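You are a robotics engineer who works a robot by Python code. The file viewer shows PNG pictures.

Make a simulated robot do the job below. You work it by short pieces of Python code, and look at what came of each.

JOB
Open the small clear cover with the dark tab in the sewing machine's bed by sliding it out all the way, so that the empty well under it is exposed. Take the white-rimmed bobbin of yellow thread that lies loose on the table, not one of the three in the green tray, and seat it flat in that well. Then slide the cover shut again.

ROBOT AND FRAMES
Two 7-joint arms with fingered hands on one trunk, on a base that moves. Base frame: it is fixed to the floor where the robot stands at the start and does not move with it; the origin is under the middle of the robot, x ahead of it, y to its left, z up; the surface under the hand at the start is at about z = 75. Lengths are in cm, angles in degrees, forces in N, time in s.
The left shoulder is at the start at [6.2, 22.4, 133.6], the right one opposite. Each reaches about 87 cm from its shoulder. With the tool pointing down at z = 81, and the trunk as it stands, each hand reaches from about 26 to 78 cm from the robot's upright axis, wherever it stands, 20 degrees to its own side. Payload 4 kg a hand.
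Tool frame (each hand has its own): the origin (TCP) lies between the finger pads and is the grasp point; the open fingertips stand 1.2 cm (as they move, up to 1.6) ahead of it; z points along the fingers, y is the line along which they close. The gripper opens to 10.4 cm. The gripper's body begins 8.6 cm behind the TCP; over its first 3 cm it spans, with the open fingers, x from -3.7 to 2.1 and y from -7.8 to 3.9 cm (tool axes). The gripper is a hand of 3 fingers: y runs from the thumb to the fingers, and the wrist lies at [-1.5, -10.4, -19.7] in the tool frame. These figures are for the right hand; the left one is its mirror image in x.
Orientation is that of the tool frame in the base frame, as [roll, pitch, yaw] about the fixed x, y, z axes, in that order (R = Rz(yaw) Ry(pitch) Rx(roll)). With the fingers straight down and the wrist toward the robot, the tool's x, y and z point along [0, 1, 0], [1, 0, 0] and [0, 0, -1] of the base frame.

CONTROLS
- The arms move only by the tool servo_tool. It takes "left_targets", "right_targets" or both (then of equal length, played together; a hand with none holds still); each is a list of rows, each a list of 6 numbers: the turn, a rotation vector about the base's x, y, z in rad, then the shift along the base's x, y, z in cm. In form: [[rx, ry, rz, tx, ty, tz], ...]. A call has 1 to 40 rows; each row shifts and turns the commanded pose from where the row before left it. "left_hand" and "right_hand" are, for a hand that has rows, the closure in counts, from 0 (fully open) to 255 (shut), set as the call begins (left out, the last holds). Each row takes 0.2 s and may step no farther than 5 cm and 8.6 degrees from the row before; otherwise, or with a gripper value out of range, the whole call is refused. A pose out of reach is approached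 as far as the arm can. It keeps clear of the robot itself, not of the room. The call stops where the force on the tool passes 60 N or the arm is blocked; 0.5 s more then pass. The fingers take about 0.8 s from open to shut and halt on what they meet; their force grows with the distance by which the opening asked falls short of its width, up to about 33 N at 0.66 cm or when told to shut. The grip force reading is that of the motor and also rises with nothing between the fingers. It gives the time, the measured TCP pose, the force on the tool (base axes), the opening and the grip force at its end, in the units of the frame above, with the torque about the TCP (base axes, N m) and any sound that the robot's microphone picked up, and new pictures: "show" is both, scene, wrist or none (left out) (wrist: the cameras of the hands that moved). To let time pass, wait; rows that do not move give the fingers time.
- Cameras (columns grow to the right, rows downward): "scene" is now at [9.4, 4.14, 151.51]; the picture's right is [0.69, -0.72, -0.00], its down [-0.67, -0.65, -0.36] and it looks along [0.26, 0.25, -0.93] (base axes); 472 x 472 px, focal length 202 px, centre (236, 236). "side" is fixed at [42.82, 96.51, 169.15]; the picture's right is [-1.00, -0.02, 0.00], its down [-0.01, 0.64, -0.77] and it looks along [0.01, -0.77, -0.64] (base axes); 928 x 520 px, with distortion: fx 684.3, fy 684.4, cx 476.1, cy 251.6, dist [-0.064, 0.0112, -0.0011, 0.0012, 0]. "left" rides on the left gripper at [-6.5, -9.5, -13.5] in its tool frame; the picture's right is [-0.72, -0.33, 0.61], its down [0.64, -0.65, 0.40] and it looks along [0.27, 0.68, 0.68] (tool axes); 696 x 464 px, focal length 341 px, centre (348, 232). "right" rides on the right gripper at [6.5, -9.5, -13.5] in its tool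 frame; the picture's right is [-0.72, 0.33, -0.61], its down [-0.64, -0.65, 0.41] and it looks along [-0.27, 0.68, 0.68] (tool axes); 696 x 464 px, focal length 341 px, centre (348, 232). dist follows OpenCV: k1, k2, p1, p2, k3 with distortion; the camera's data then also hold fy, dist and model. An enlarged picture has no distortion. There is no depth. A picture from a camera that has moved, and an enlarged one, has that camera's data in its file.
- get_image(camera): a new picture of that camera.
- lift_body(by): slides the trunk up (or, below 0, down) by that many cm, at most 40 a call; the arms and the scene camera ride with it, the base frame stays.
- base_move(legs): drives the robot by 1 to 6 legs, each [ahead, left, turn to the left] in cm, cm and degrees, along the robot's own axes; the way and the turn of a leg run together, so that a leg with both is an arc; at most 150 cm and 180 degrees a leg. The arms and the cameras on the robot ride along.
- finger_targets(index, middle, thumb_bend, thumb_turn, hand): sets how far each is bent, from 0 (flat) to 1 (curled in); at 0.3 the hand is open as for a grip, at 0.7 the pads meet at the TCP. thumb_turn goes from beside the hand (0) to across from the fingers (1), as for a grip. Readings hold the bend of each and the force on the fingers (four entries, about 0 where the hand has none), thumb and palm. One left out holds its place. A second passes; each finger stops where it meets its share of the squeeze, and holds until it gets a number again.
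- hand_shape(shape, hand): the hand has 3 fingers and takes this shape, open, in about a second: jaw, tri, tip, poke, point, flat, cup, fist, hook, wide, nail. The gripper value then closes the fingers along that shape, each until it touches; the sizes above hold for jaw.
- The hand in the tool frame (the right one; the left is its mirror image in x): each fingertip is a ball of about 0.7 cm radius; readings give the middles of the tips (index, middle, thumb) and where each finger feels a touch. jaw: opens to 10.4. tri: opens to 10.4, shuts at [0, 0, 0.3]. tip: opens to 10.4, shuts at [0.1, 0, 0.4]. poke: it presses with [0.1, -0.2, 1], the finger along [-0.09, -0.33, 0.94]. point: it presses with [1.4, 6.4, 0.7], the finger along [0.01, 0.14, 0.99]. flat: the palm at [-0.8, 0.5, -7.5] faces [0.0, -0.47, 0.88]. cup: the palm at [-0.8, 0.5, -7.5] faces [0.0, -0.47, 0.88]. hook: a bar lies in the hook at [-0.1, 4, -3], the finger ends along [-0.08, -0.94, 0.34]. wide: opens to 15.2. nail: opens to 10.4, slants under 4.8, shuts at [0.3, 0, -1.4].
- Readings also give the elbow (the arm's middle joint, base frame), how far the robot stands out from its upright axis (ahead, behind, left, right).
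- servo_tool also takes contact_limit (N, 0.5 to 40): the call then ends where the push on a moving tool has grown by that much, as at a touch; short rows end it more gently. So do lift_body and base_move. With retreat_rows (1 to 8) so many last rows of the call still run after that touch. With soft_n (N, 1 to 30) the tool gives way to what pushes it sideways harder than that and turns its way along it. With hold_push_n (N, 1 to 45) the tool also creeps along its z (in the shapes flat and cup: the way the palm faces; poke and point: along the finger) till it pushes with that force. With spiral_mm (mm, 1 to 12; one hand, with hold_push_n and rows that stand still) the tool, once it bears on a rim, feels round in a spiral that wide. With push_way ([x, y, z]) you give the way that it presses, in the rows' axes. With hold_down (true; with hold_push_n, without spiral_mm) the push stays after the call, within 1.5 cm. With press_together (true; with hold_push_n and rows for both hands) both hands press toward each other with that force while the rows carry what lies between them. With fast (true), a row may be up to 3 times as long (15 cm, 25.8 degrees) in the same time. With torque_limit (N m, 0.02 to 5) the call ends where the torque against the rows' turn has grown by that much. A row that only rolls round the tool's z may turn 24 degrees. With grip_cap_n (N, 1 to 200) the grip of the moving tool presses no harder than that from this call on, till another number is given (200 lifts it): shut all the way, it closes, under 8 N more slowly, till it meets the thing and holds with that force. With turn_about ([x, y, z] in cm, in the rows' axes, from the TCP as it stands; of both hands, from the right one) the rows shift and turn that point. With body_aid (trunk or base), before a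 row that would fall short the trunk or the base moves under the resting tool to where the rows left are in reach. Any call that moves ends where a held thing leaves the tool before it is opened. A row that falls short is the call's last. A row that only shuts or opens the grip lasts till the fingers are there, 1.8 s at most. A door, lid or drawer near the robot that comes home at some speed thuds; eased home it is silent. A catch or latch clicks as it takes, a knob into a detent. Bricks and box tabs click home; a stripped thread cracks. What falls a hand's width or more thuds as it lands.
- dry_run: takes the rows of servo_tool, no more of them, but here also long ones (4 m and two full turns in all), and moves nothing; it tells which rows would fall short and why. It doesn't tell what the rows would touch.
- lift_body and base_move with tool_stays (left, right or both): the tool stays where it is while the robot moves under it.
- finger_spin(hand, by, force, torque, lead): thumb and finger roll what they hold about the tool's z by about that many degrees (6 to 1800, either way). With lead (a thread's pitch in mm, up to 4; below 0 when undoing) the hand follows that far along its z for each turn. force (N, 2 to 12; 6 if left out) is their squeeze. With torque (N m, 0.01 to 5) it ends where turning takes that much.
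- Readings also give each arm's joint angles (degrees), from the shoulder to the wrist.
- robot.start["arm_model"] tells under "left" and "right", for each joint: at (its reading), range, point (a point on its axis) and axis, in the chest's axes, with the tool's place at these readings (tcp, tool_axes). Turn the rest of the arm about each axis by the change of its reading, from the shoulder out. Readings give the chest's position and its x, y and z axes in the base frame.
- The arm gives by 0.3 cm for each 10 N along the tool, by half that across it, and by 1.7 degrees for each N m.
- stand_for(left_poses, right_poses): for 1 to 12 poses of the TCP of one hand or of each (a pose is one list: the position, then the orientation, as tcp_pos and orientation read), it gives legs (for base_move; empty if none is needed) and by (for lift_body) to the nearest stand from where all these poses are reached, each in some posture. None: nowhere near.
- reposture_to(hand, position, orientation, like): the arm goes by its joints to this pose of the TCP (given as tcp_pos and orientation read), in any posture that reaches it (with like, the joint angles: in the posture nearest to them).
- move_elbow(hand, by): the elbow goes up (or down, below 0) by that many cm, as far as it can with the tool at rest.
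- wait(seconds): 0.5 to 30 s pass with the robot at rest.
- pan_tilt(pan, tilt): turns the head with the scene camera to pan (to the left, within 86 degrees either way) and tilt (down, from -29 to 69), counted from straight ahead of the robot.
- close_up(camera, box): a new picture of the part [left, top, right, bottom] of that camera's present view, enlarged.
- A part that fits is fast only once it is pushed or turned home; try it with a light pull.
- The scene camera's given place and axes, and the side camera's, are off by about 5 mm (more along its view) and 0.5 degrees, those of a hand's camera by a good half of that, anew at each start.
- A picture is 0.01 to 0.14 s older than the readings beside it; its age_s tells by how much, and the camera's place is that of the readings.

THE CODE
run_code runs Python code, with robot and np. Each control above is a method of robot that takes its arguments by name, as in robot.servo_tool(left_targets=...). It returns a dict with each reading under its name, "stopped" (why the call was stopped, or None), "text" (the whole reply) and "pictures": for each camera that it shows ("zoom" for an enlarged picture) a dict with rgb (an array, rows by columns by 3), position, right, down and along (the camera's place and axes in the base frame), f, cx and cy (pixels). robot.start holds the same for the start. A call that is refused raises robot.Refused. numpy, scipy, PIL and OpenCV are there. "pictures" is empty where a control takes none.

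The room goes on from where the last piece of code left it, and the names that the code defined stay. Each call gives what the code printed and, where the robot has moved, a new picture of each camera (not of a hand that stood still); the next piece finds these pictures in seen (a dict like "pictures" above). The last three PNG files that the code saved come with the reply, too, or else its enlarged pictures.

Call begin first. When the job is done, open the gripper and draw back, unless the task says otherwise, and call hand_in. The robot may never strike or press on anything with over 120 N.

Request:
begin()

```text
The code runs in /workdir/runs/start0.
clock: 0.0
left_tcp_pos: [36.75, 32.39, 101.53]
left_orientation: [-179.9, 0.1, 90.0]
left_ft_force: [0.7, 0.5, 1.0]
left_moment: [0.01, -0.01, 0.01]
left_gripper_width: 10.36
left_grasp_force: 0.1
left_shape: jaw
left_bend: [0.3, 0.3, 0.3, 0.97]
left_finger forces: [0.1, 0.0, 0.1, 0.0, 0.0, 0.0]
left_fingertips: [[-0.59, 5.78, 0.32], [1.04, 5.94, 0.42], [0.03, -5.9, 0.21]]
left_joint angles: [-23.8, 44.3, 9.0, 143.0, 34.2, -76.5, 24.3]
left_elbow: [-2.35, 44.77, 112.5]
right_tcp_pos: [61.1, -5.73, 107.77]
right_orientation: [-179.9, 0.2, 90.0]
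right_ft_force: [0.3, -0.3, -0.2]
right_moment: [0.01, 0.0, 0.01]
right_gripper_width: 10.35
right_grasp_force: 0.0
right_shape: jaw
right_bend: [0.3, 0.3, 0.3, 0.97]
right_finger forces: [0.0, 0.0, 0.0, 0.0, 0.1, 0.1]
right_fingertips: [[0.64, 5.82, 0.29], [-1.13, 5.91, 0.41], [-0.02, -5.91, 0.24]]
right_joint angles: [38.0, 11.3, -22.4, 101.4, 7.2, -98.1, 34.1]
right_elbow: [30.16, -24.65, 110.45]
trunk travel left (down, up): [-74.9, 19.1]
robot x, y, heading: [-0.18, 0.09, 0.0]
stands out: [68.7, 30.7, 52.8, 31.4]
chest position: [0.19, 0.15, 133.36]
chest axes: [[1.0, 0.0, -0.0018], [0.0, 1.0, -0.0012], [0.0018, 0.0012, 1.0]]
head pan, tilt: [43.8, 68.8]
at 0 s; pictures: scene, right, left, side
```

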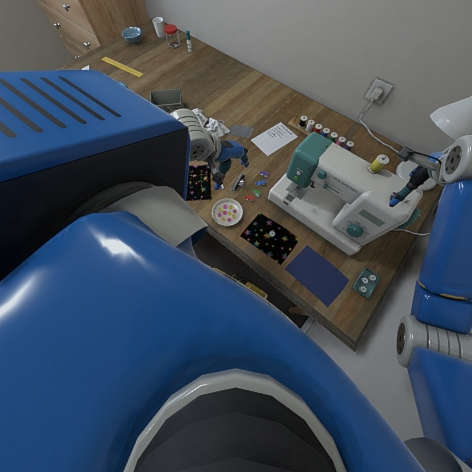

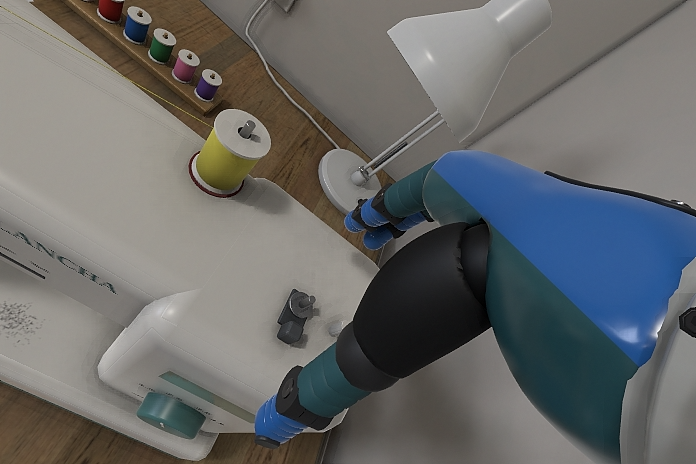

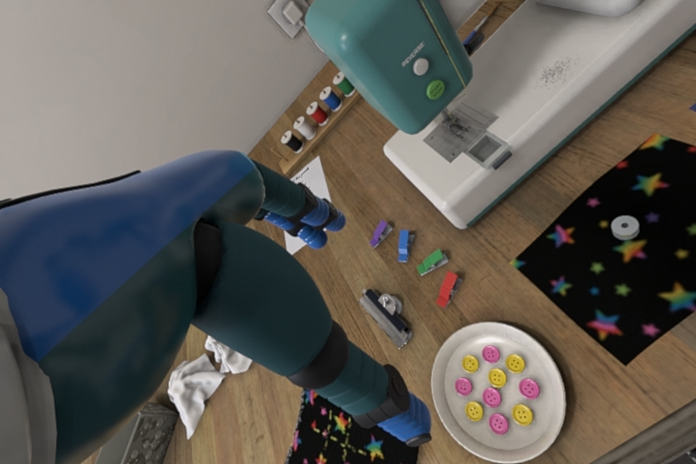

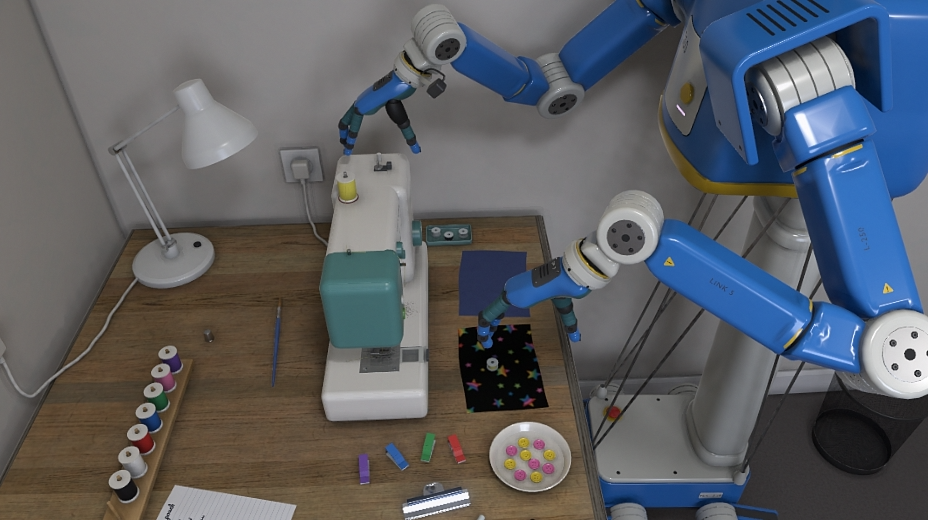

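```python
print(robot.start.keys())
for k,v in robot.start['pictures'].items():
    print(k,{a:(b if a!='rgb' else b.shape) for a,b in v.items()})
print(robot.start['arm_model'])
z1=robot.close_up(camera='side',box=[340,320,460,400])
z2=robot.close_up(camera='left',box=[410,85,530,185])
z3=robot.close_up(camera='left',box=[575,190,675,265])
```

```text
dict_keys(['stopped', 'text', 'clock', 'left_tcp_pos', 'left_orientation', 'left_ft_force', 'left_moment', 'left_gripper_width', 'left_grasp_force', 'left_shape', 'left_bend', 'left_finger forces', 'left_fingertips', 'left_joint angles', 'left_elbow', 'right_tcp_pos', 'right_orientation', 'right_ft_force', 'right_moment', 'right_gripper_width', 'right_grasp_force', 'right_shape', 'right_bend', 'right_finger forces', 'right_fingertips', 'right_joint angles', 'right_elbow', 'trunk travel left (down, up)', 'robot x, y, heading', 'stands out', 'chest position', 'chest axes', 'head pan, tilt', 'pictures', 'arm_model'])
scene {'position': array([  9.4 ,   4.14, 151.51]), 'right': array([ 6.922e-01, -7.217e-01, -3.000e-04]), 'down': array([-0.6732, -0.6456, -0.3604]), 'along': array([ 0.2599,  0.2497, -0.9328]), 'f': 201.8, 'cx': 236.0, 'cy': 236.0, 'age_s': 0.046, 'rgb': (472, 472, 3)}
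right {'position': array([ 51.62,   0.79, 121.35]), 'right': array([ 0.3266, -0.7186,  0.6139]), 'down': array([-0.6526, -0.6413, -0.4035]), 'along': array([ 0.6837, -0.2688, -0.6785]), 'f': 340.8, 'cx': 348.0, 'cy': 232.0, 'age_s': 0.03, 'rgb': (464, 696, 3)}
left {'position': array([ 27.44,  26.  , 114.95]), 'right': array([-0.3279, -0.7184, -0.6136]), 'down': array([-0.653 ,  0.6416, -0.4023]), 'along': array([ 0.6826,  0.2688, -0.6795]), 'f': 340.8, 'cx': 348.0, 'cy': 232.0, 'age_s': 0.047, 'rgb': (464, 696, 3)}
side {'position': array([ 42.82,  96.51, 169.15]), 'right': array([-0.9999, -0.0157,  0.    ]), 'down': array([-0.01  ,  0.6381, -0.7699]), 'along': array([ 0.0121, -0.7698, -0.6381]), 'f': 684.3, 'cx': 476.1, 'cy': 251.6, 'fy': 684.4, 'dist': array([-0.064 ,  0.0112, -0.0011,  0.0012,  0.    ]), 'model': 'radial', 'age_s': 0.115, 'rgb': (520, 928, 3)}
{'left': {'at': [-23.76, 44.27, 9.03, 142.98, 34.2, -76.52, 24.29], 'range': [[-66.0, 170.0], [-23.0, 147.0], [-147.0, 147.0], [2.0, 144.0], [-164.0, 164.0], [-115.0, 115.0], [-172.0, 172.0]], 'point': [[6.77, 15.34, 0.12], [5.93, 22.28, 0.29], [2.5, 28.78, -5.89], [-2.71, 44.63, -21.13], [7.56, 42.31, -19.38], [25.99, 33.59, -11.79], [29.31, 33.6, -16.17]], 'axis': [[0.0005, -0.955, -0.2967], [0.9159, 0.1195, -0.3831], [0.3576, -0.6765, 0.6438], [-0.0362, -0.6989, -0.7143], [-0.8473, 0.4005, -0.3488], [-0.3278, -0.9111, -0.2497], [-0.6039, -0.0012, 0.7971]], 'slides': [False, False, False, False, False, False, False], 'tcp': [36.49, 32.11, -31.49], 'tool_axes': [[-0.0001, 1.0, 0.0014], [1.0, 0.0001, 0.0026], [0.0026, 0.0014, -1.0]]}, 'right': {'at': [38.05, 11.31, -22.42, 101.37, 7.16, -98.09, 34.15], 'range': [[-66.0, 170.0], [-23.0, 147.0], [-147.0, 147.0], [2.0, 144.0], [-164.0, 164.0], [-115.0, 115.0], [-172.0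, 172.0]], 'point': [[6.77, -15.66, 0.08], [8.04, -22.53, 0.49], [13.94, -23.81, -6.97], [29.81, -25.17, -23.0], [37.85, -19.55, -18.79], [50.22, -7.48, -5.57], [53.54, -7.47, -9.96]], 'axis': [[-0.0005, -0.9557, 0.2943], [-0.7865, -0.1814, -0.5904], [0.6144, -0.1328, -0.7777], [0.3579, -0.8316, 0.4247], [0.5682, 0.5549, 0.6077], [0.4474, -0.8281, 0.3378], [0.6038, 0.0011, -0.7971]], 'slides': [False, False, False, False, False, False, False], 'tcp': [60.71, -5.94, -25.27], 'tool_axes': [[0.0, 1.0, 0.0014], [1.0, 0.0, 0.0025], [0.0025, 0.0014, -1.0]]}}
at 0 s; pictures: 002_zoom.png, 003_zoom.png, 004_zoom.png
```

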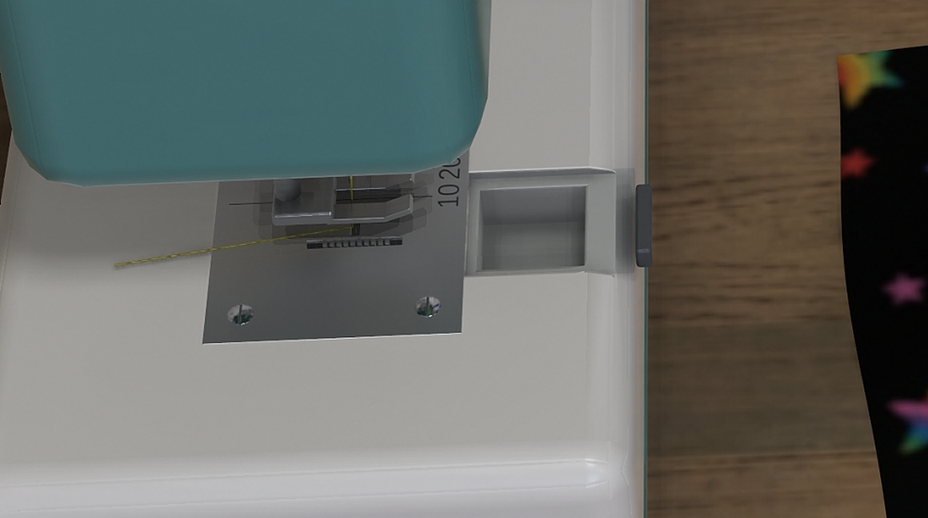

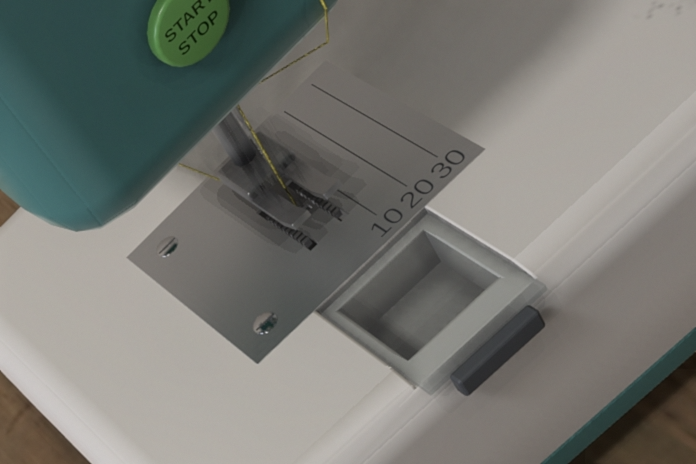

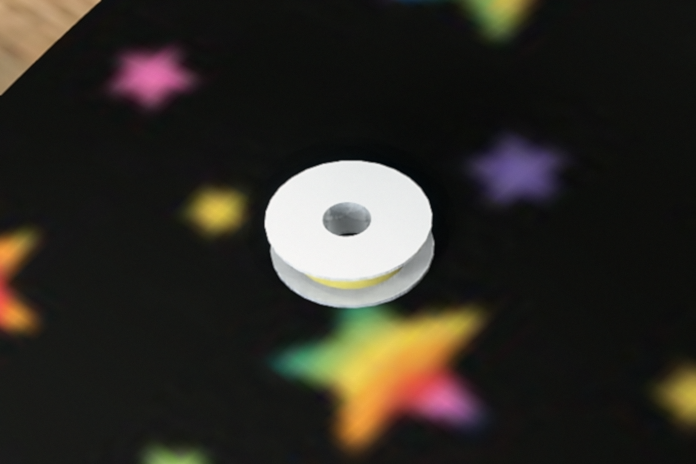

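```python
import cv2
from PIL import Image
from scipy.spatial.transform import Rotation as Rot
np.set_printoptions(precision=2,suppress=True)
def ray(p,u,v):
    if 'dist' in p and p.get('dist') is not None:
        K=np.array([[p['f'],0,p['cx']],[0,p.get('fy',p['f']),p['cy']],[0,0,1]])
        x,y=cv2.undistortPoints(np.array([[[u,v]]],float),K,np.array(p['dist']))[0,0]
    else:
        x=(u-p['cx'])/p['f'];y=(v-p['cy'])/p.get('fy',p['f'])
    d=x*np.array(p['right'])+y*np.array(p['down'])+np.array(p['along'])
    return np.array(p['position'],float),d/np.linalg.norm(d)
def onz(p,u,v,z):
    o,d=ray(p,u,v);return o+d*(z-o[2])/d[2]
def tri(*obs):
    A=np.zeros((3,3));b=np.zeros(3);rs=[]
    for p,u,v in obs:
        o,d=ray(p,u,v);M=np.eye(3)-np.outer(d,d);A+=M;b+=M@o;rs.append((o,M))
    X=np.linalg.solve(A,b)
    return X,[round(float(np.linalg.norm(M@(X-o))),2) for o,M in rs]
def proj(p,X):
    d=np.array(X,float)-p['position'];z=d@p['along']
    return np.array([p['cx']+p['f']*(d@p['right'])/z,p['cy']+p.get('fy',p['f'])*(d@p['down'])/z])
Z1,Z2,Z3=[z['pictures']['zoom'] for z in (z1,z2,z3)]
for Z in (Z1,Z2,Z3): print({a:(b if a!='rgb' else b.shape) for a,b in Z.items()})
S0=robot.start['pictures']
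for n,a,b in [('plate FL',(462,333),(258,363)),('plate BL',(203,343),(127,257)),('screwF',(428,307),(265,323)),('screwB',(240,314),(167,247)),
 ('well far right',(482,187),(422,230)),('well near right',(586,186),(502,279)),('well near left',(585,266),(409,359)),('well far left',(479,271),(337,311)),
 ('tab R',(644,186),(535,310)),('tab L',(644,262),(459,380))]:
    print(n,tri((Z1,*a),(Z2,*b)))
print('bobbin',tri((Z3,347,218),(S0['side'],492,362)))
z4=robot.close_up(camera='side',box=[462,342,522,382])
z5=robot.close_up(camera='side',box=[300,140,480,430])
z6=robot.close_up(camera='scene',box=[250,130,410,300])
```

```text
{'position': array([ 42.82,  96.51, 169.15]), 'right': array([-1.  , -0.02,  0.  ]), 'down': array([-0.01,  0.64, -0.77]), 'along': array([ 0.01, -0.77, -0.64]), 'f': 4381.0, 'cx': 954.2, 'cy': -438.3, 'age_s': 0.115, 'rgb': (518, 928, 3)}
{'position': array([ 27.44,  26.  , 114.95]), 'right': array([-0.33, -0.72, -0.61]), 'down': array([-0.65,  0.64, -0.4 ]), 'along': array([ 0.68,  0.27, -0.68]), 'f': 1581.4, 'cx': -218.1, 'cy': 682.1, 'age_s': 0.047, 'rgb': (464, 696, 3)}
{'position': array([ 27.44,  26.  , 114.95]), 'right': array([-0.33, -0.72, -0.61]), 'down': array([-0.65,  0.64, -0.4 ]), 'along': array([ 0.68,  0.27, -0.68]), 'f': 2108.5, 'cx': -1365.7, 'cy': 259.8, 'age_s': 0.047, 'rgb': (464, 696, 3)}
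plate FL (array([56.68, 22.97, 82.67]), [0.23, 0.23])
plate BL (array([63.24, 23.37, 82.62]), [0.21, 0.21])
screwF (array([57.63, 22.13, 82.65]), [0.21, 0.21])
screwB (array([62.43, 22.41, 82.62]), [0.2, 0.2])
well far right (array([56.63, 17.93, 82.54]), [0.16, 0.16])
well near right (array([53.92, 17.67, 82.34]), [0.16, 0.16])
well near left (array([53.76, 20.46, 82.41]), [0.23, 0.23])
well far left (array([56.48, 20.71, 82.44]), [0.21, 0.21])
tab R (array([52.36, 17.85, 82.58]), [0.18, 0.18])
tab L (array([52.29, 20.12, 82.3 ]), [0.3, 0.3])
bobbin (array([41.39, 15.34, 76.51]), [0.16, 0.16])
at 0 s; pictures: 005_zoom.png, 006_zoom.png, 007_zoom.png
```

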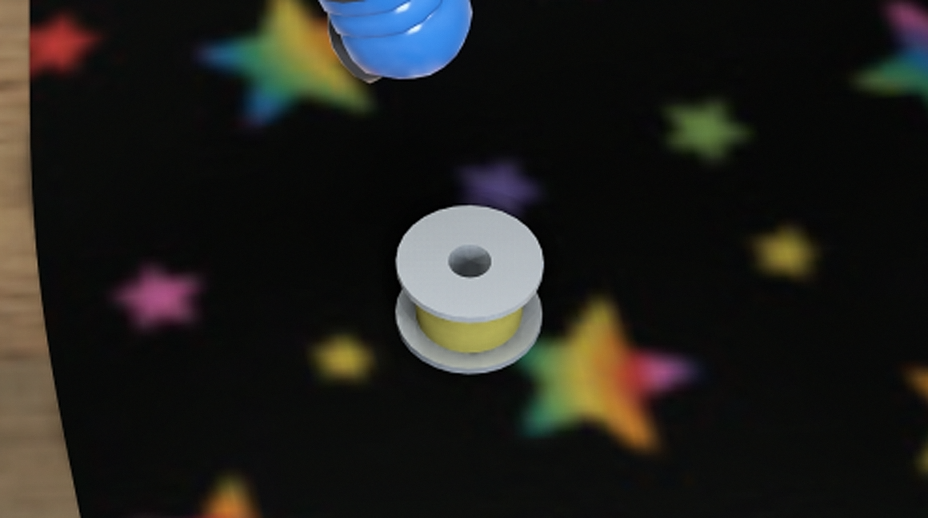

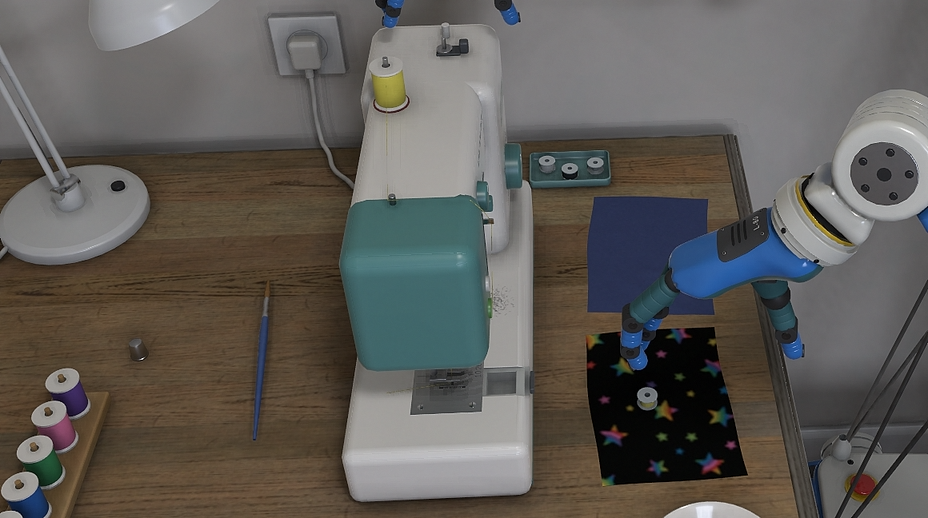

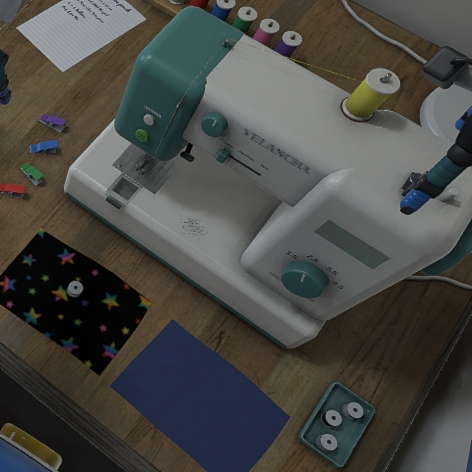

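```python
Z4,Z5,Z6=[z['pictures']['zoom'] for z in (z4,z5,z6)]
print('bobbin top',tri((Z3,347,218),(Z4,469,261)), tri((Z3,347,218),(Z4,469,261),(Z6,75,288)))
print('dia',146/Z4['f']*np.linalg.norm(np.array([41.39,15.34,76.5])-Z4['position']))
print('green',tri((S0['left'],436,90),(Z5,491,306),(Z6,142,136)))
print('white',tri((S0['left'],421,66),(Z6,149,119)))
z7=robot.close_up(camera='left',box=[300,0,520,165])
z8=robot.close_up(camera='side',box=[310,235,450,385])
z9=robot.close_up(camera='scene',box=[265,130,345,210])
```

```text
bobbin top (array([41.35, 15.37, 76.54]), [0.2, 0.2]) (array([41.44, 14.83, 75.72]), [0.43, 0.26, 0.25])
dia 2.0393310614447655
green (array([55.53, 19.73, 93.08]), [0.35, 0.21, 0.33])
white (array([56.2 , 19.76, 95.76]), [0.19, 0.19])
at 0 s; pictures: 008_zoom.png, 009_zoom.png, 010_zoom.png
```

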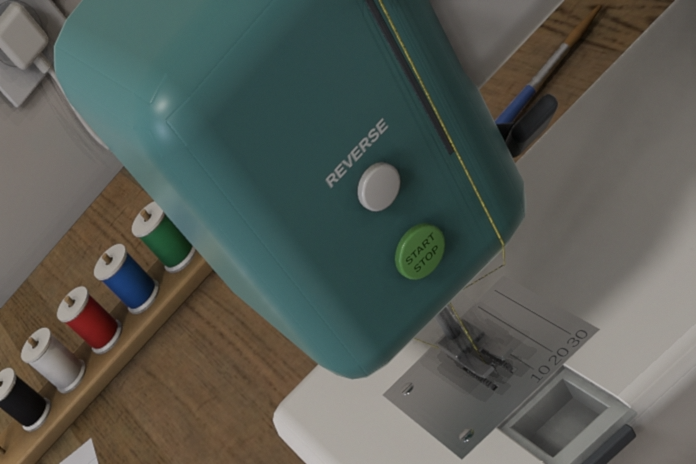

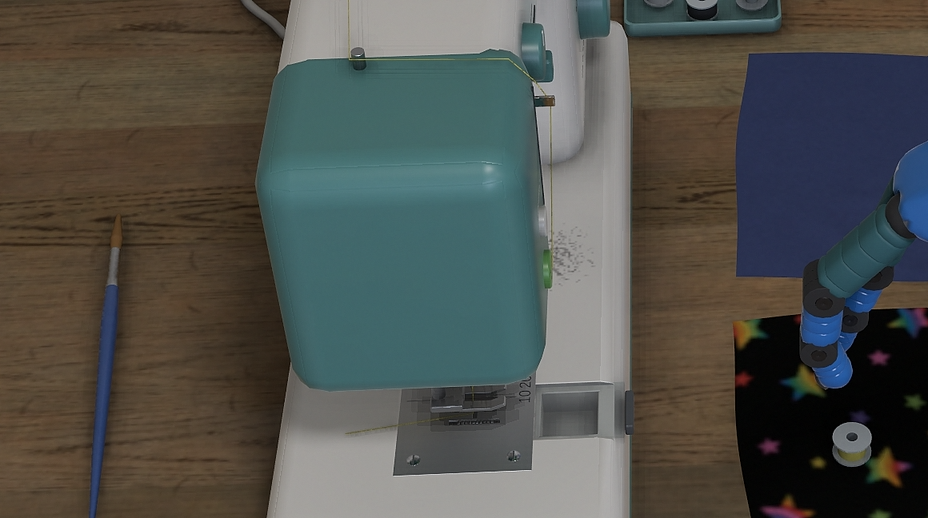

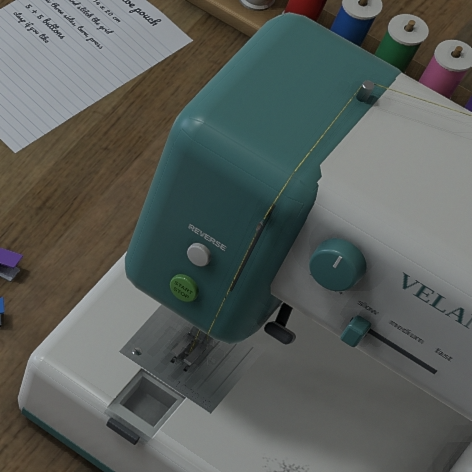

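```python
last={'r':robot.start}
def upd(r):
    last['r']=r;return r
def pose(h):
    r=last['r'];return np.array(r[h+'_tcp_pos'],float),Rot.from_euler('xyz',r[h+'_orientation'],degrees=True)
def Rl(th,yaw=0):
    t=np.radians(th)
    M=np.array([[np.cos(t),0,np.sin(t)],[0,-1,0],[np.sin(t),0,-np.cos(t)]]).T
    return Rot.from_euler('z',yaw,degrees=True)*Rot.from_matrix(M)
def rows_to(h,p=None,R=None,step=3.0,astep=6.0):
    p0,R0=pose(h)
    d=np.zeros(3) if p is None else np.array(p,float)-p0
    w=np.zeros(3) if R is None else (R*R0.inv()).as_rotvec()
    n=int(max(1,np.ceil(np.linalg.norm(d)/step),np.ceil(np.degrees(np.linalg.norm(w))/astep)))
    return [list(map(float,np.r_[w/n,d/n]))]*n
def rep(r,h='left'):
    print('stopped:',r['stopped'],'| pos',r[h+'_tcp_pos'],'ori',r[h+'_orientation'],'F',r[h+'_ft_force'],'w',r[h+'_gripper_width'],'gf',r[h+'_grasp_force'],'ff',r[h+'_finger forces'])
def go(h,p=None,R=None,step=3.0,astep=6.0,**kw):
    r=upd(robot.servo_tool(**{h+'_targets':rows_to(h,p,R,step,astep)},**kw));rep(r,h);return r
def mv(h,d,n=1,**kw):
    r=upd(robot.servo_tool(**{h+'_targets':[[0,0,0]+[float(x)/n for x in d]]*n},**kw));rep(r,h);return r
print(Rl(30).as_euler('xyz',degrees=True))
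o=list(Rl(30).as_euler('xyz',degrees=True))
print(robot.stand_for(left_poses=[[55.2,19.2,83.5]+o,[41.35,15.3,76.2]+o,[46,19,83]+o,[42,22,95]+o])['text'])
print(robot.dry_run(left_targets=rows_to('left',[43,22,95],Rl(30)))['text'])
mv('right',[0,0,5],2)
go('right',[42,-12,110])
```

```text
[180. -30.   0.]
legs: []
by: 0.0
every row is in reach
left fingertips at the last pose, as now bent (base frame): [[42.6, 16.1, 94.6], [44.1, 16.0, 95.4], [43.1, 27.8, 95.0]]
stopped: None | pos [60.8, -5.8, 112.79] ori [-179.9, 0.2, 90.0] F [-0.4, 0.1, 0.3] w 10.35 gf 0.1 ff [0.1, 0.0, 0.1, 0.1, 0.1, 0.0]
stopped: stopped in row 6 (right hand): the arm was blocked (forearm on something outside); the commanded pose is now the measured one | pos [48.56, -9.71, 111.25] ori [179.5, -0.8, 90.0] F [0.4, -0.2, -0.1] w 10.39 gf 0.0 ff [0.1, 0.0, 0.0, 0.1, 0.1, 0.0]
at 4 s; hardest press of base, trunk or arm so far: 32 N; pictures: scene, right, side
```

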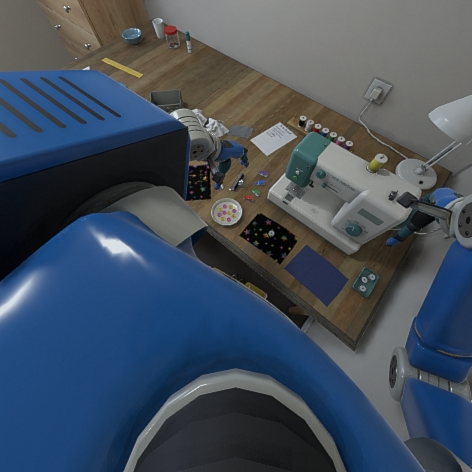

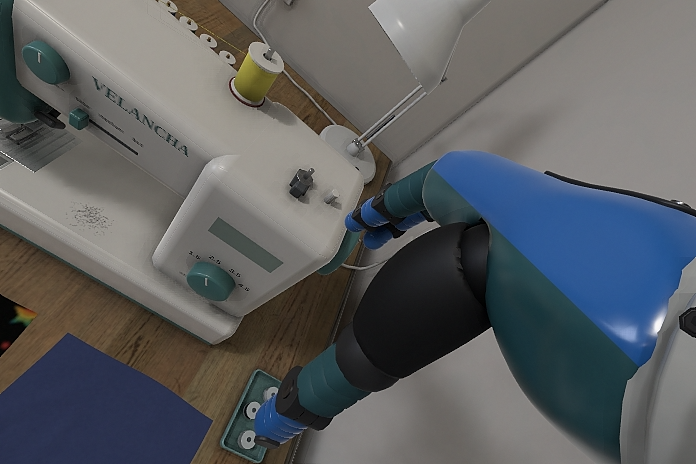

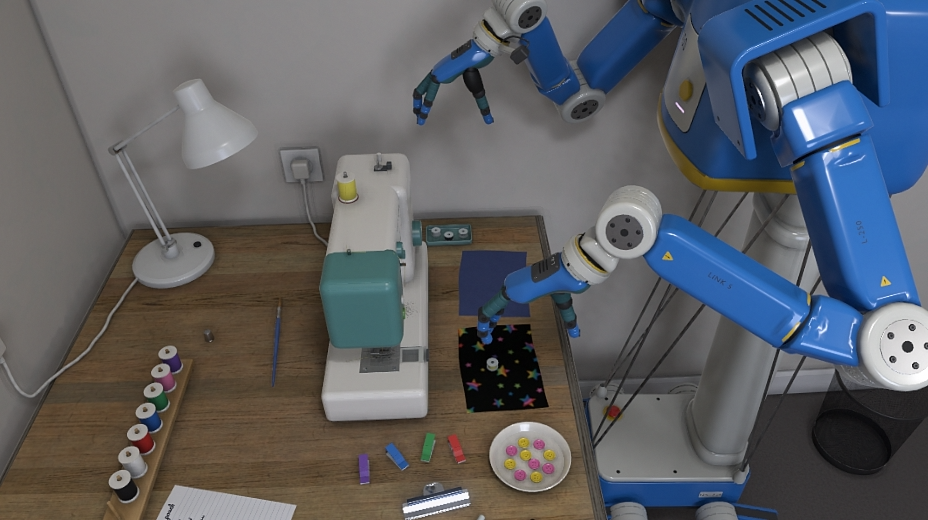

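```python
print(last['r']['text'])
print(robot.dry_run(right_targets=[[0,0,0,2,1.5,0.5]]*3)['text'])
print(onz(seen['side'],540,216,75),onz(seen['side'],133,230,75))
```

```text
clock: 4.0
left_tcp_pos: [36.98, 32.16, 101.71]
left_orientation: [-179.8, -0.1, 90.1]
left_ft_force: [-0.1, -0.7, -0.7]
left_moment: [-0.03, 0.03, 0.03]
left_gripper_width: 10.36
left_grasp_force: 0.0
left_shape: jaw
left_bend: [0.3, 0.3, 0.3, 0.97]
left_finger forces: [0.0, 0.1, 0.1, 0.0, 0.0, 0.0]
left_fingertips: [[-0.59, 5.78, 0.32], [1.04, 5.94, 0.42], [0.03, -5.9, 0.21]]
left_joint angles: [-23.7, 44.3, 9.1, 142.7, 34.3, -76.4, 24.2]
left_elbow: [-2.35, 44.77, 112.5]
right_tcp_pos: [48.56, -9.71, 111.25]
right_orientation: [179.5, -0.8, 90.0]
right_ft_force: [0.4, -0.2, -0.1]
right_moment: [-0.01, -0.02, 0.02]
right_gripper_width: 10.39
right_grasp_force: 0.0
right_shape: jaw
right_bend: [0.3, 0.3, 0.3, 0.97]
right_finger forces: [0.1, 0.0, 0.0, 0.1, 0.1, 0.0]
right_fingertips: [[0.64, 5.82, 0.29], [-1.13, 5.91, 0.41], [-0.02, -5.91, 0.24]]
right_joint angles: [27.3, 15.7, -22.6, 131.1, 8.1, -115.3, 36.5]
right_elbow: [25.06, -28.86, 107.38]
right joints allow a turn about the tool's z of: [0.0, -250.0]
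the right forearm leant on something, up to 41 N
trunk travel left (down, up): [-74.9, 19.1]
robot x, y, heading: [-0.18, 0.07, 0.0]
stands out: [56.2, 30.7, 52.5, 35.8]
chest position: [0.25, -0.28, 133.37]
chest axes: [[1.0, -0.0002, -0.0017], [0.0002, 1.0, 0.0018], [0.0017, -0.0018, 1.0]]
head pan, tilt: [43.8, 68.8]
hardest press of base, trunk or arm so far: 32 N
stops so far: 1
stopped in row 6 (right hand): the arm was blocked (forearm on something outside); the commanded pose is now the measured one
every row is in reach
right fingertips at the last pose, as now bent (base frame): [[60.3, -4.2, 112.5], [60.5, -5.9, 112.4], [48.6, -4.8, 112.5]]
[ 30.1  -30.14  75.  ] [123.04 -23.49  75.  ]
at 4 s; hardest press of base, trunk or arm so far: 32 N; pictures: scene, side
```

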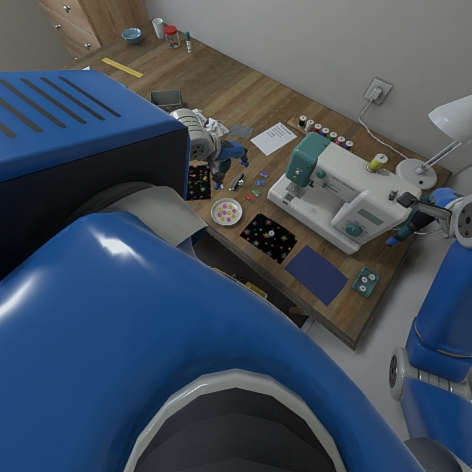

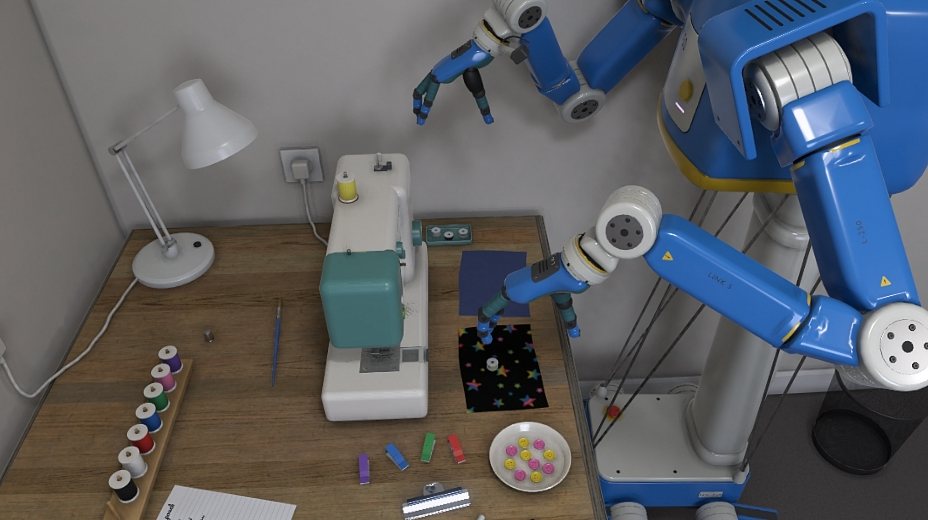

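```python
r=mv('right',[7,5,1],4)
print(r['right_elbow'],r['stands out'],r['chest position'],r['chest axes'])
print([l for l in r['text'].split('\n') if 'lean' in l or 'hardest' in l])
```

```text
stopped: None | pos [55.52, -4.29, 112.31] ori [179.4, -0.5, 90.2] F [0.1, -0.8, -0.3] w 10.39 gf 0.0 ff [0.1, 0.1, 0.0, 0.0, 0.1, 0.1]
[30.54, -25.73, 110.77] [63.1, 30.7, 52.8, 32.5] [0.21, 0.11, 133.44] [[1.0, 0.0, -0.0017], [0.0, 1.0, -0.0011], [0.0017, 0.0011, 1.0]]
['hardest press of base, trunk or arm so far: 32 N']
at 5 s; hardest press of base, trunk or arm so far: 32 N; pictures: scene, right, side
```

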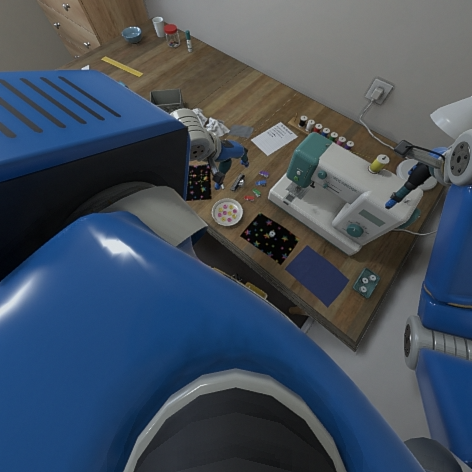

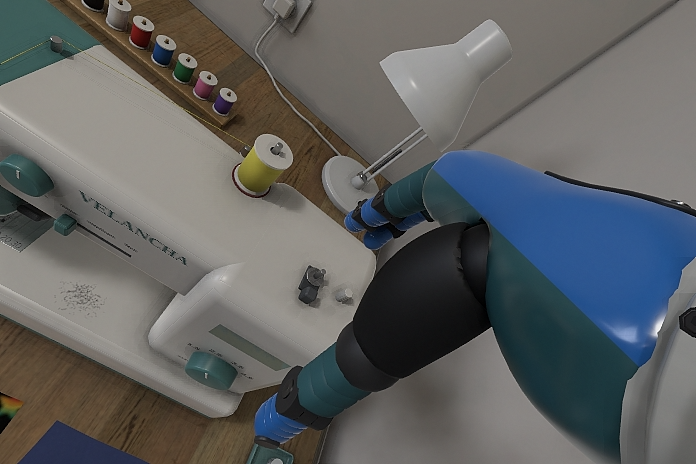

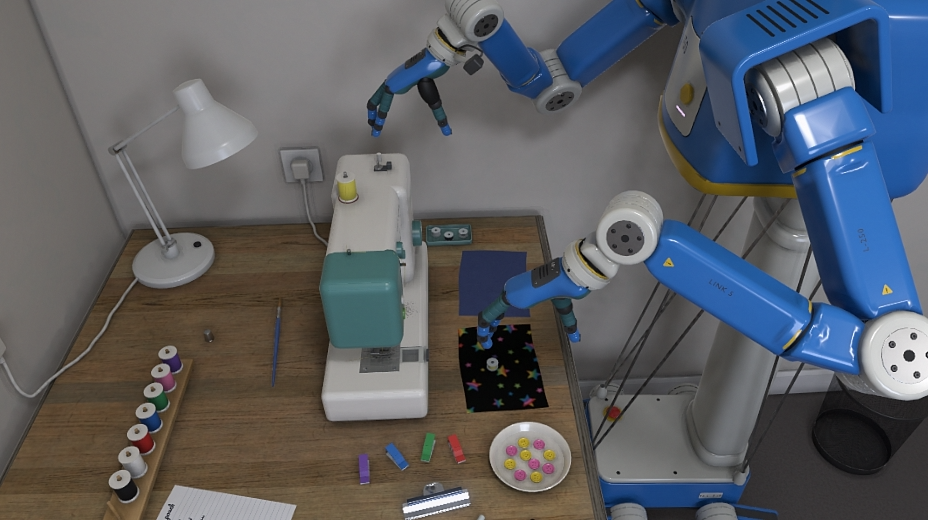

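```python
r=go('left',[42,28,99],Rl(15,45),step=2,astep=5)
print(r['left_elbow'],r['left_joint angles'],r['stands out'])
if not r['stopped']:
    r=go('left',[44,22,93],Rl(30),step=2,astep=5)
    print(r['left_elbow'],r['left_joint angles'],r['stands out'])
```

```text
stopped: None | pos [41.97, 27.99, 99.15] ori [179.8, -14.8, 45.0] F [0.3, 0.3, 0.6] w 10.36 gf 0.0 ff [0.1, 0.0, 0.1, 0.0, 0.1, 0.0]
[4.77, 49.37, 116.06] [-11.9, 58.1, -6.9, 133.4, 47.1, -58.8, -12.5] [63.1, 30.7, 57.8, 32.5]
stopped: None | pos [43.83, 22.0, 92.82] ori [179.8, -30.1, 0.2] F [1.6, 0.0, 0.2] w 10.36 gf 0.0 ff [0.0, 0.0, 0.0, 0.0, 0.1, 0.0]
[9.21, 50.31, 117.77] [-0.6, 62.9, -28.5, 119.5, 72.0, -37.8, -72.1] [63.1, 30.7, 58.5, 32.5]
at 11 s; hardest press of base, trunk or arm so far: 32 N; pictures: scene, left, side
```

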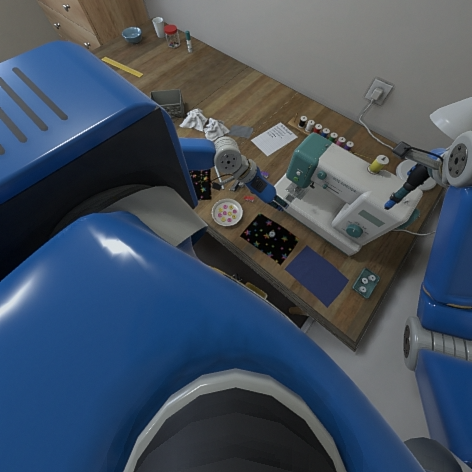

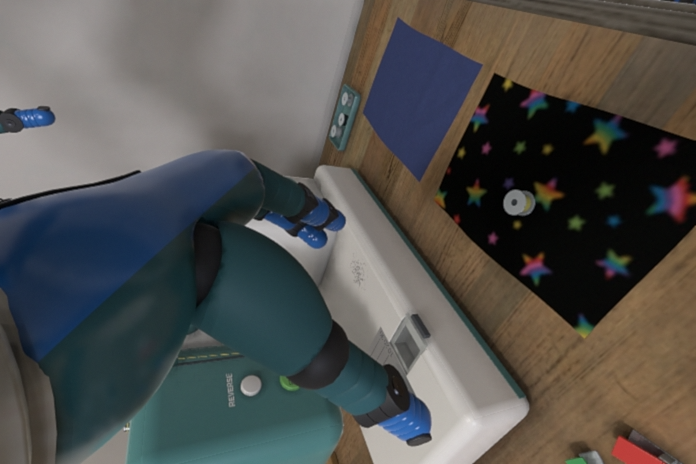

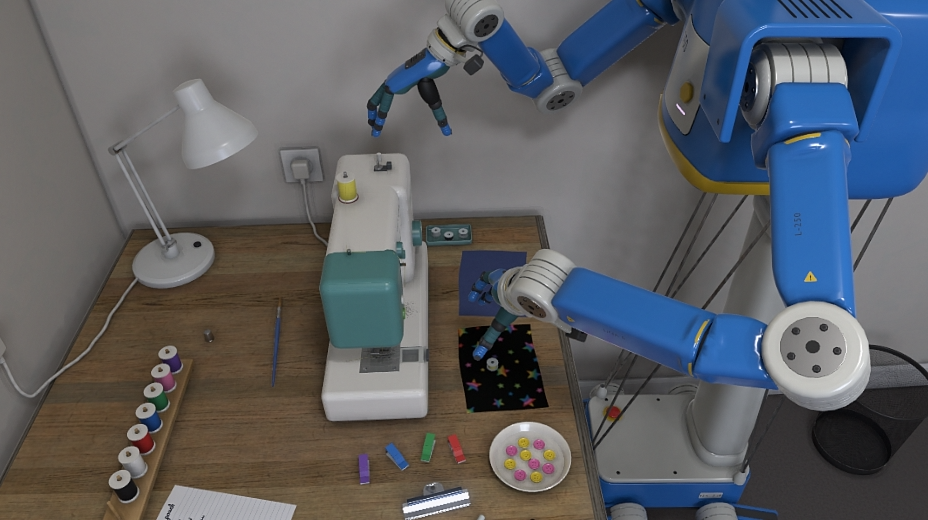

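```python
L1=seen['left']
za=robot.close_up(camera='left',box=[350,300,470,380])['pictures']['zoom']
zb=robot.close_up(camera='left',box=[460,163,580,243])['pictures']['zoom']
Image.fromarray(za['rgb']).save('a.png')
r=upd(robot.hand_shape(shape='nail',hand='left'))
print(r['left_fingertips'],r['left_gripper_width'],r['left_bend'])
for c in (120,150,170,190,210,230,255,180):
    r=upd(robot.servo_tool(left_targets=[[0]*6]*2,left_hand=c))
    print(c,r['left_fingertips'],r['left_gripper_width'],r['left_bend'],r['left_grasp_force'])
zc=robot.close_up(camera='left',box=[240,180,480,360])['pictures']['zoom']
Image.fromarray(zc['rgb']).save('b.png')
zd=robot.close_up(camera='side',box=[430,260,570,380])['pictures']['zoom']
Image.fromarray(zd['rgb']).save('c.png')
```

```text
[[-0.02, 5.81, 0.24], [0.85, -0.3, -4.53], [0.03, -5.9, 0.21]] 9.87 [0.31, 0.92, 0.3, 0.97]
120 [[-0.12, 3.21, -0.89], [0.97, -0.48, -4.65], [-0.01, -3.38, -0.84]] 5.59 [0.56, 0.93, 0.38, 1.0] 0.0
150 [[-0.08, 2.74, -1.37], [0.93, -0.43, -4.85], [-0.07, -2.88, -1.52]] 4.22 [0.63, 0.93, 0.41, 1.0] 0.0
170 [[-0.25, 2.43, -1.43], [0.9, -0.43, -4.64], [-0.12, -2.49, -1.46]] 3.35 [0.68, 0.93, 0.48, 1.0] 0.0
190 [[-0.19, 1.97, -1.43], [0.9, -0.43, -4.64], [-0.21, -1.96, -1.49]] 2.58 [0.71, 0.93, 0.5, 1.0] 0.1
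210 [[-0.31, 1.59, -1.34], [0.9, -0.43, -4.64], [-0.13, -1.73, -1.58]] 1.87 [0.73, 0.93, 0.5, 1.0] 0.0
230 [[-0.34, 1.16, -1.34], [0.9, -0.43, -4.64], [-0.22, -1.16, -1.56]] 0.92 [0.74, 0.93, 0.5, 1.0] 0.0
255 [[-0.41, 0.37, -1.39], [0.9, -0.43, -5.16], [-0.31, -0.55, -1.52]] 0.0 [0.76, 0.95, 0.53, 1.0] 32.4
180 [[-0.11, 2.2, -1.32], [0.82, -0.4, -4.7], [-0.16, -2.41, -1.51]] 2.95 [0.7, 0.93, 0.5, 1.0] 0.0
at 21 s; hardest press of base, trunk or arm so far: 32 N; pictures: scene, left, side, a.png, b.png, c.png
```

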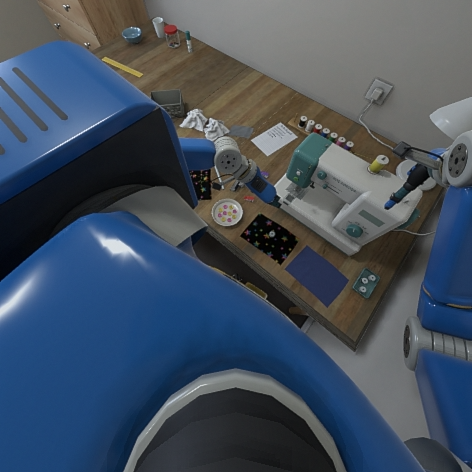

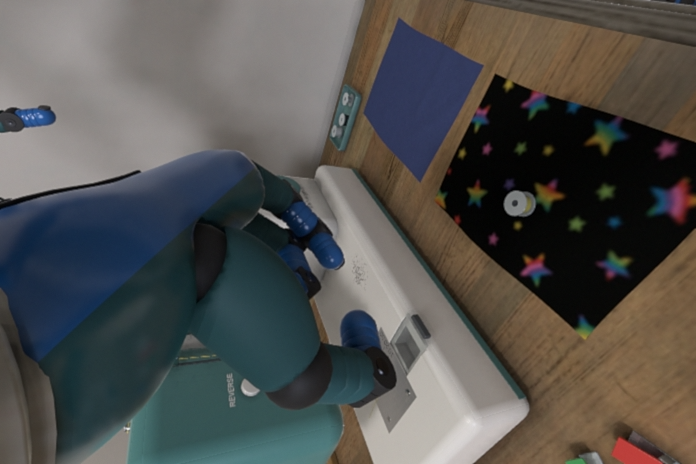

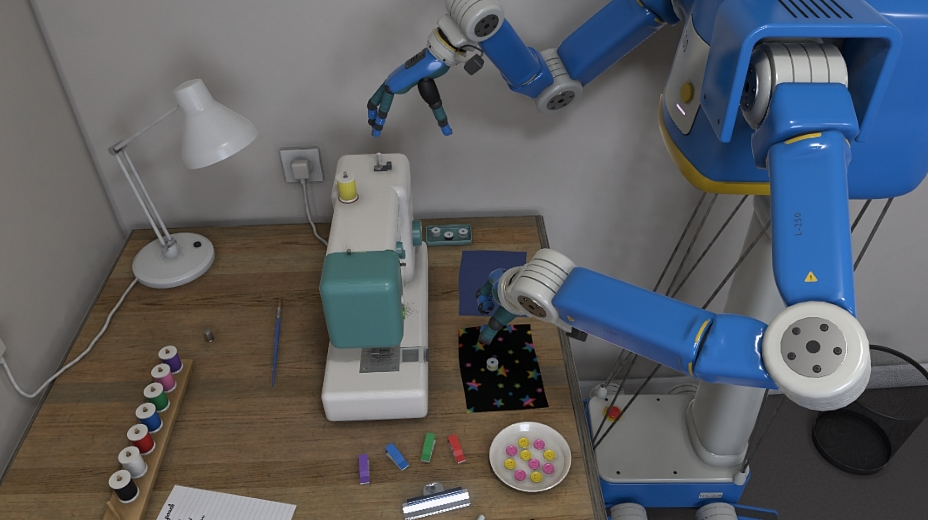

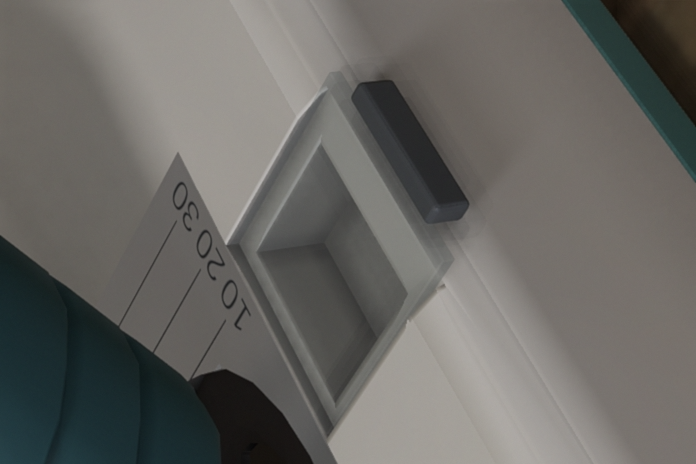

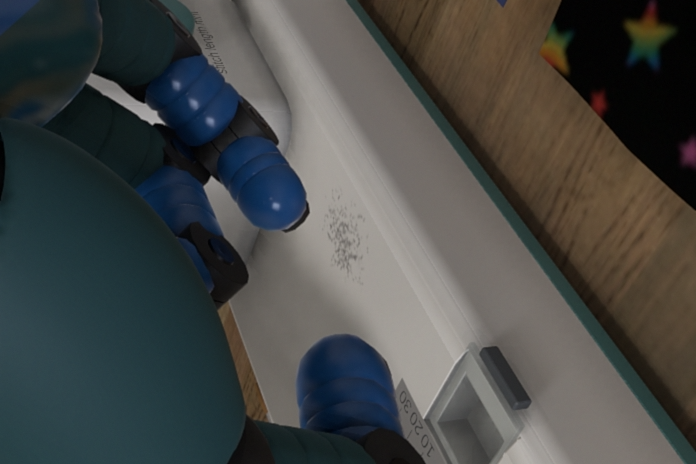

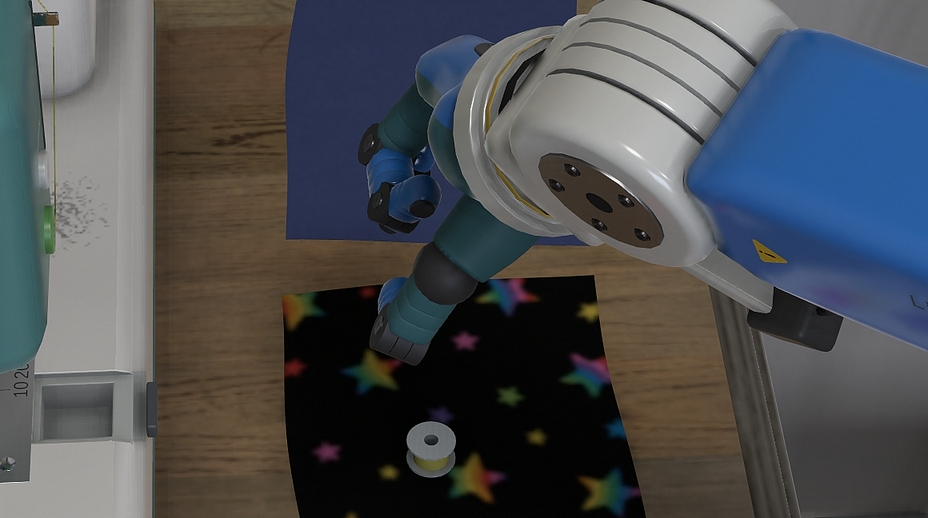

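```python
for n,a,b,c in [('plate FR',(178,153),(484,149),None),('well far right',(257,251),(422,230),(482,187)),('well near right',(321,141),(502,279),(586,186)),('well near left',(407,293),(409,359),(585,266)),('well far left',(334,404),(337,311),(479,271)),
  ('tab top L',(430,214),(457,381),(642,249)),('tab top R',(355,89),(534,308),(642,186)),('tab bot L front',(468,203),(466,394),(651,264)),('bottom far corner',(325,243),None,None)]:
    ob=[(za,*a)]+([(Z2,*b)] if b else [])
    if len(ob)>1:
        print(n,tri(*ob), tri(*ob,(Z1,*c)) if c else '')
print('bobbin',tri((L1,514,203),(Z3,347,218)),tri((L1,514,203),(Z4,469,261)))
r=upd(robot.hand_shape(shape='tip',hand='left'))
for c in (150,170,190,210,230,180):
    r=upd(robot.servo_tool(left_targets=[[0]*6]*2,left_hand=c))
    print(c,r['left_fingertips'],r['left_gripper_width'],r['left_bend'],r['left_grasp_force'])
zc=robot.close_up(camera='left',box=[240,180,480,360])['pictures']['zoom']
Image.fromarray(zc['rgb']).save('b.png')
Image.fromarray(zb['rgb']).save('a.png')
```

```text
plate FR (array([57.43, 15.46, 82.63]), [0.01, 0.01]) 
well far right (array([56.96, 17.76, 82.37]), [0.01, 0.01]) (array([56.63, 17.94, 82.58]), [0.03, 0.15, 0.18])
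well near right (array([54.09, 17.59, 82.4 ]), [0.05, 0.05]) (array([53.9 , 17.73, 82.48]), [0.1, 0.14, 0.21])
well near left (array([54.11, 20.3 , 82.3 ]), [0.03, 0.03]) (array([53.75, 20.49, 82.52]), [0.09, 0.2, 0.26])
well far left (array([56.72, 20.57, 82.45]), [0.02, 0.02]) (array([56.46, 20.72, 82.55]), [0.1, 0.17, 0.26])
tab top L (array([52.36, 20.05, 82.69]), [0.04, 0.04]) (array([52.23, 20.15, 82.72]), [0.1, 0.11, 0.19])
tab top R (array([52.62, 17.71, 82.59]), [0.02, 0.02]) (array([52.41, 17.87, 82.68]), [0.09, 0.15, 0.23])
tab bot L front (array([52.41, 19.98, 81.95]), [0.01, 0.01]) (array([52.06, 20.17, 82.21]), [0.05, 0.18, 0.23])
bobbin (array([41.64, 15.18, 76.31]), [0.02, 0.02]) (array([41.26, 15.85, 77.09]), [0.14, 0.14])
150 [[0.03, 2.77, 0.35], [0.95, -0.35, -4.62], [0.08, -2.76, 0.24]] 3.96 [0.53, 0.93, 0.55, 1.0] 0.1
170 [[-0.18, 1.79, 0.28], [0.98, -0.38, -4.86], [0.06, -1.71, 0.23]] 2.71 [0.62, 0.94, 0.61, 1.0] 0.1
190 [[0.01, 2.06, 0.37], [0.97, -0.43, -4.69], [0.01, -2.1, 0.32]] 2.61 [0.59, 0.93, 0.6, 1.0] 0.1
210 [[-0.13, 1.37, 0.42], [0.97, -0.43, -4.69], [0.02, -1.5, 0.34]] 1.38 [0.65, 0.93, 0.65, 1.0] 0.0
230 [[-0.1, 1.24, 0.4], [0.97, -0.43, -4.69], [-0.01, -1.19, 0.29]] 1.06 [0.66, 0.93, 0.66, 1.0] 0.2
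180 [[-0.01, 2.26, 0.48], [0.97, -0.43, -4.69], [0.03, -2.35, 0.38]] 3.14 [0.58, 0.93, 0.58, 1.0] 0.1
at 29 s; hardest press of base, trunk or arm so far: 32 N; pictures: scene, side, b.png, a.png
```

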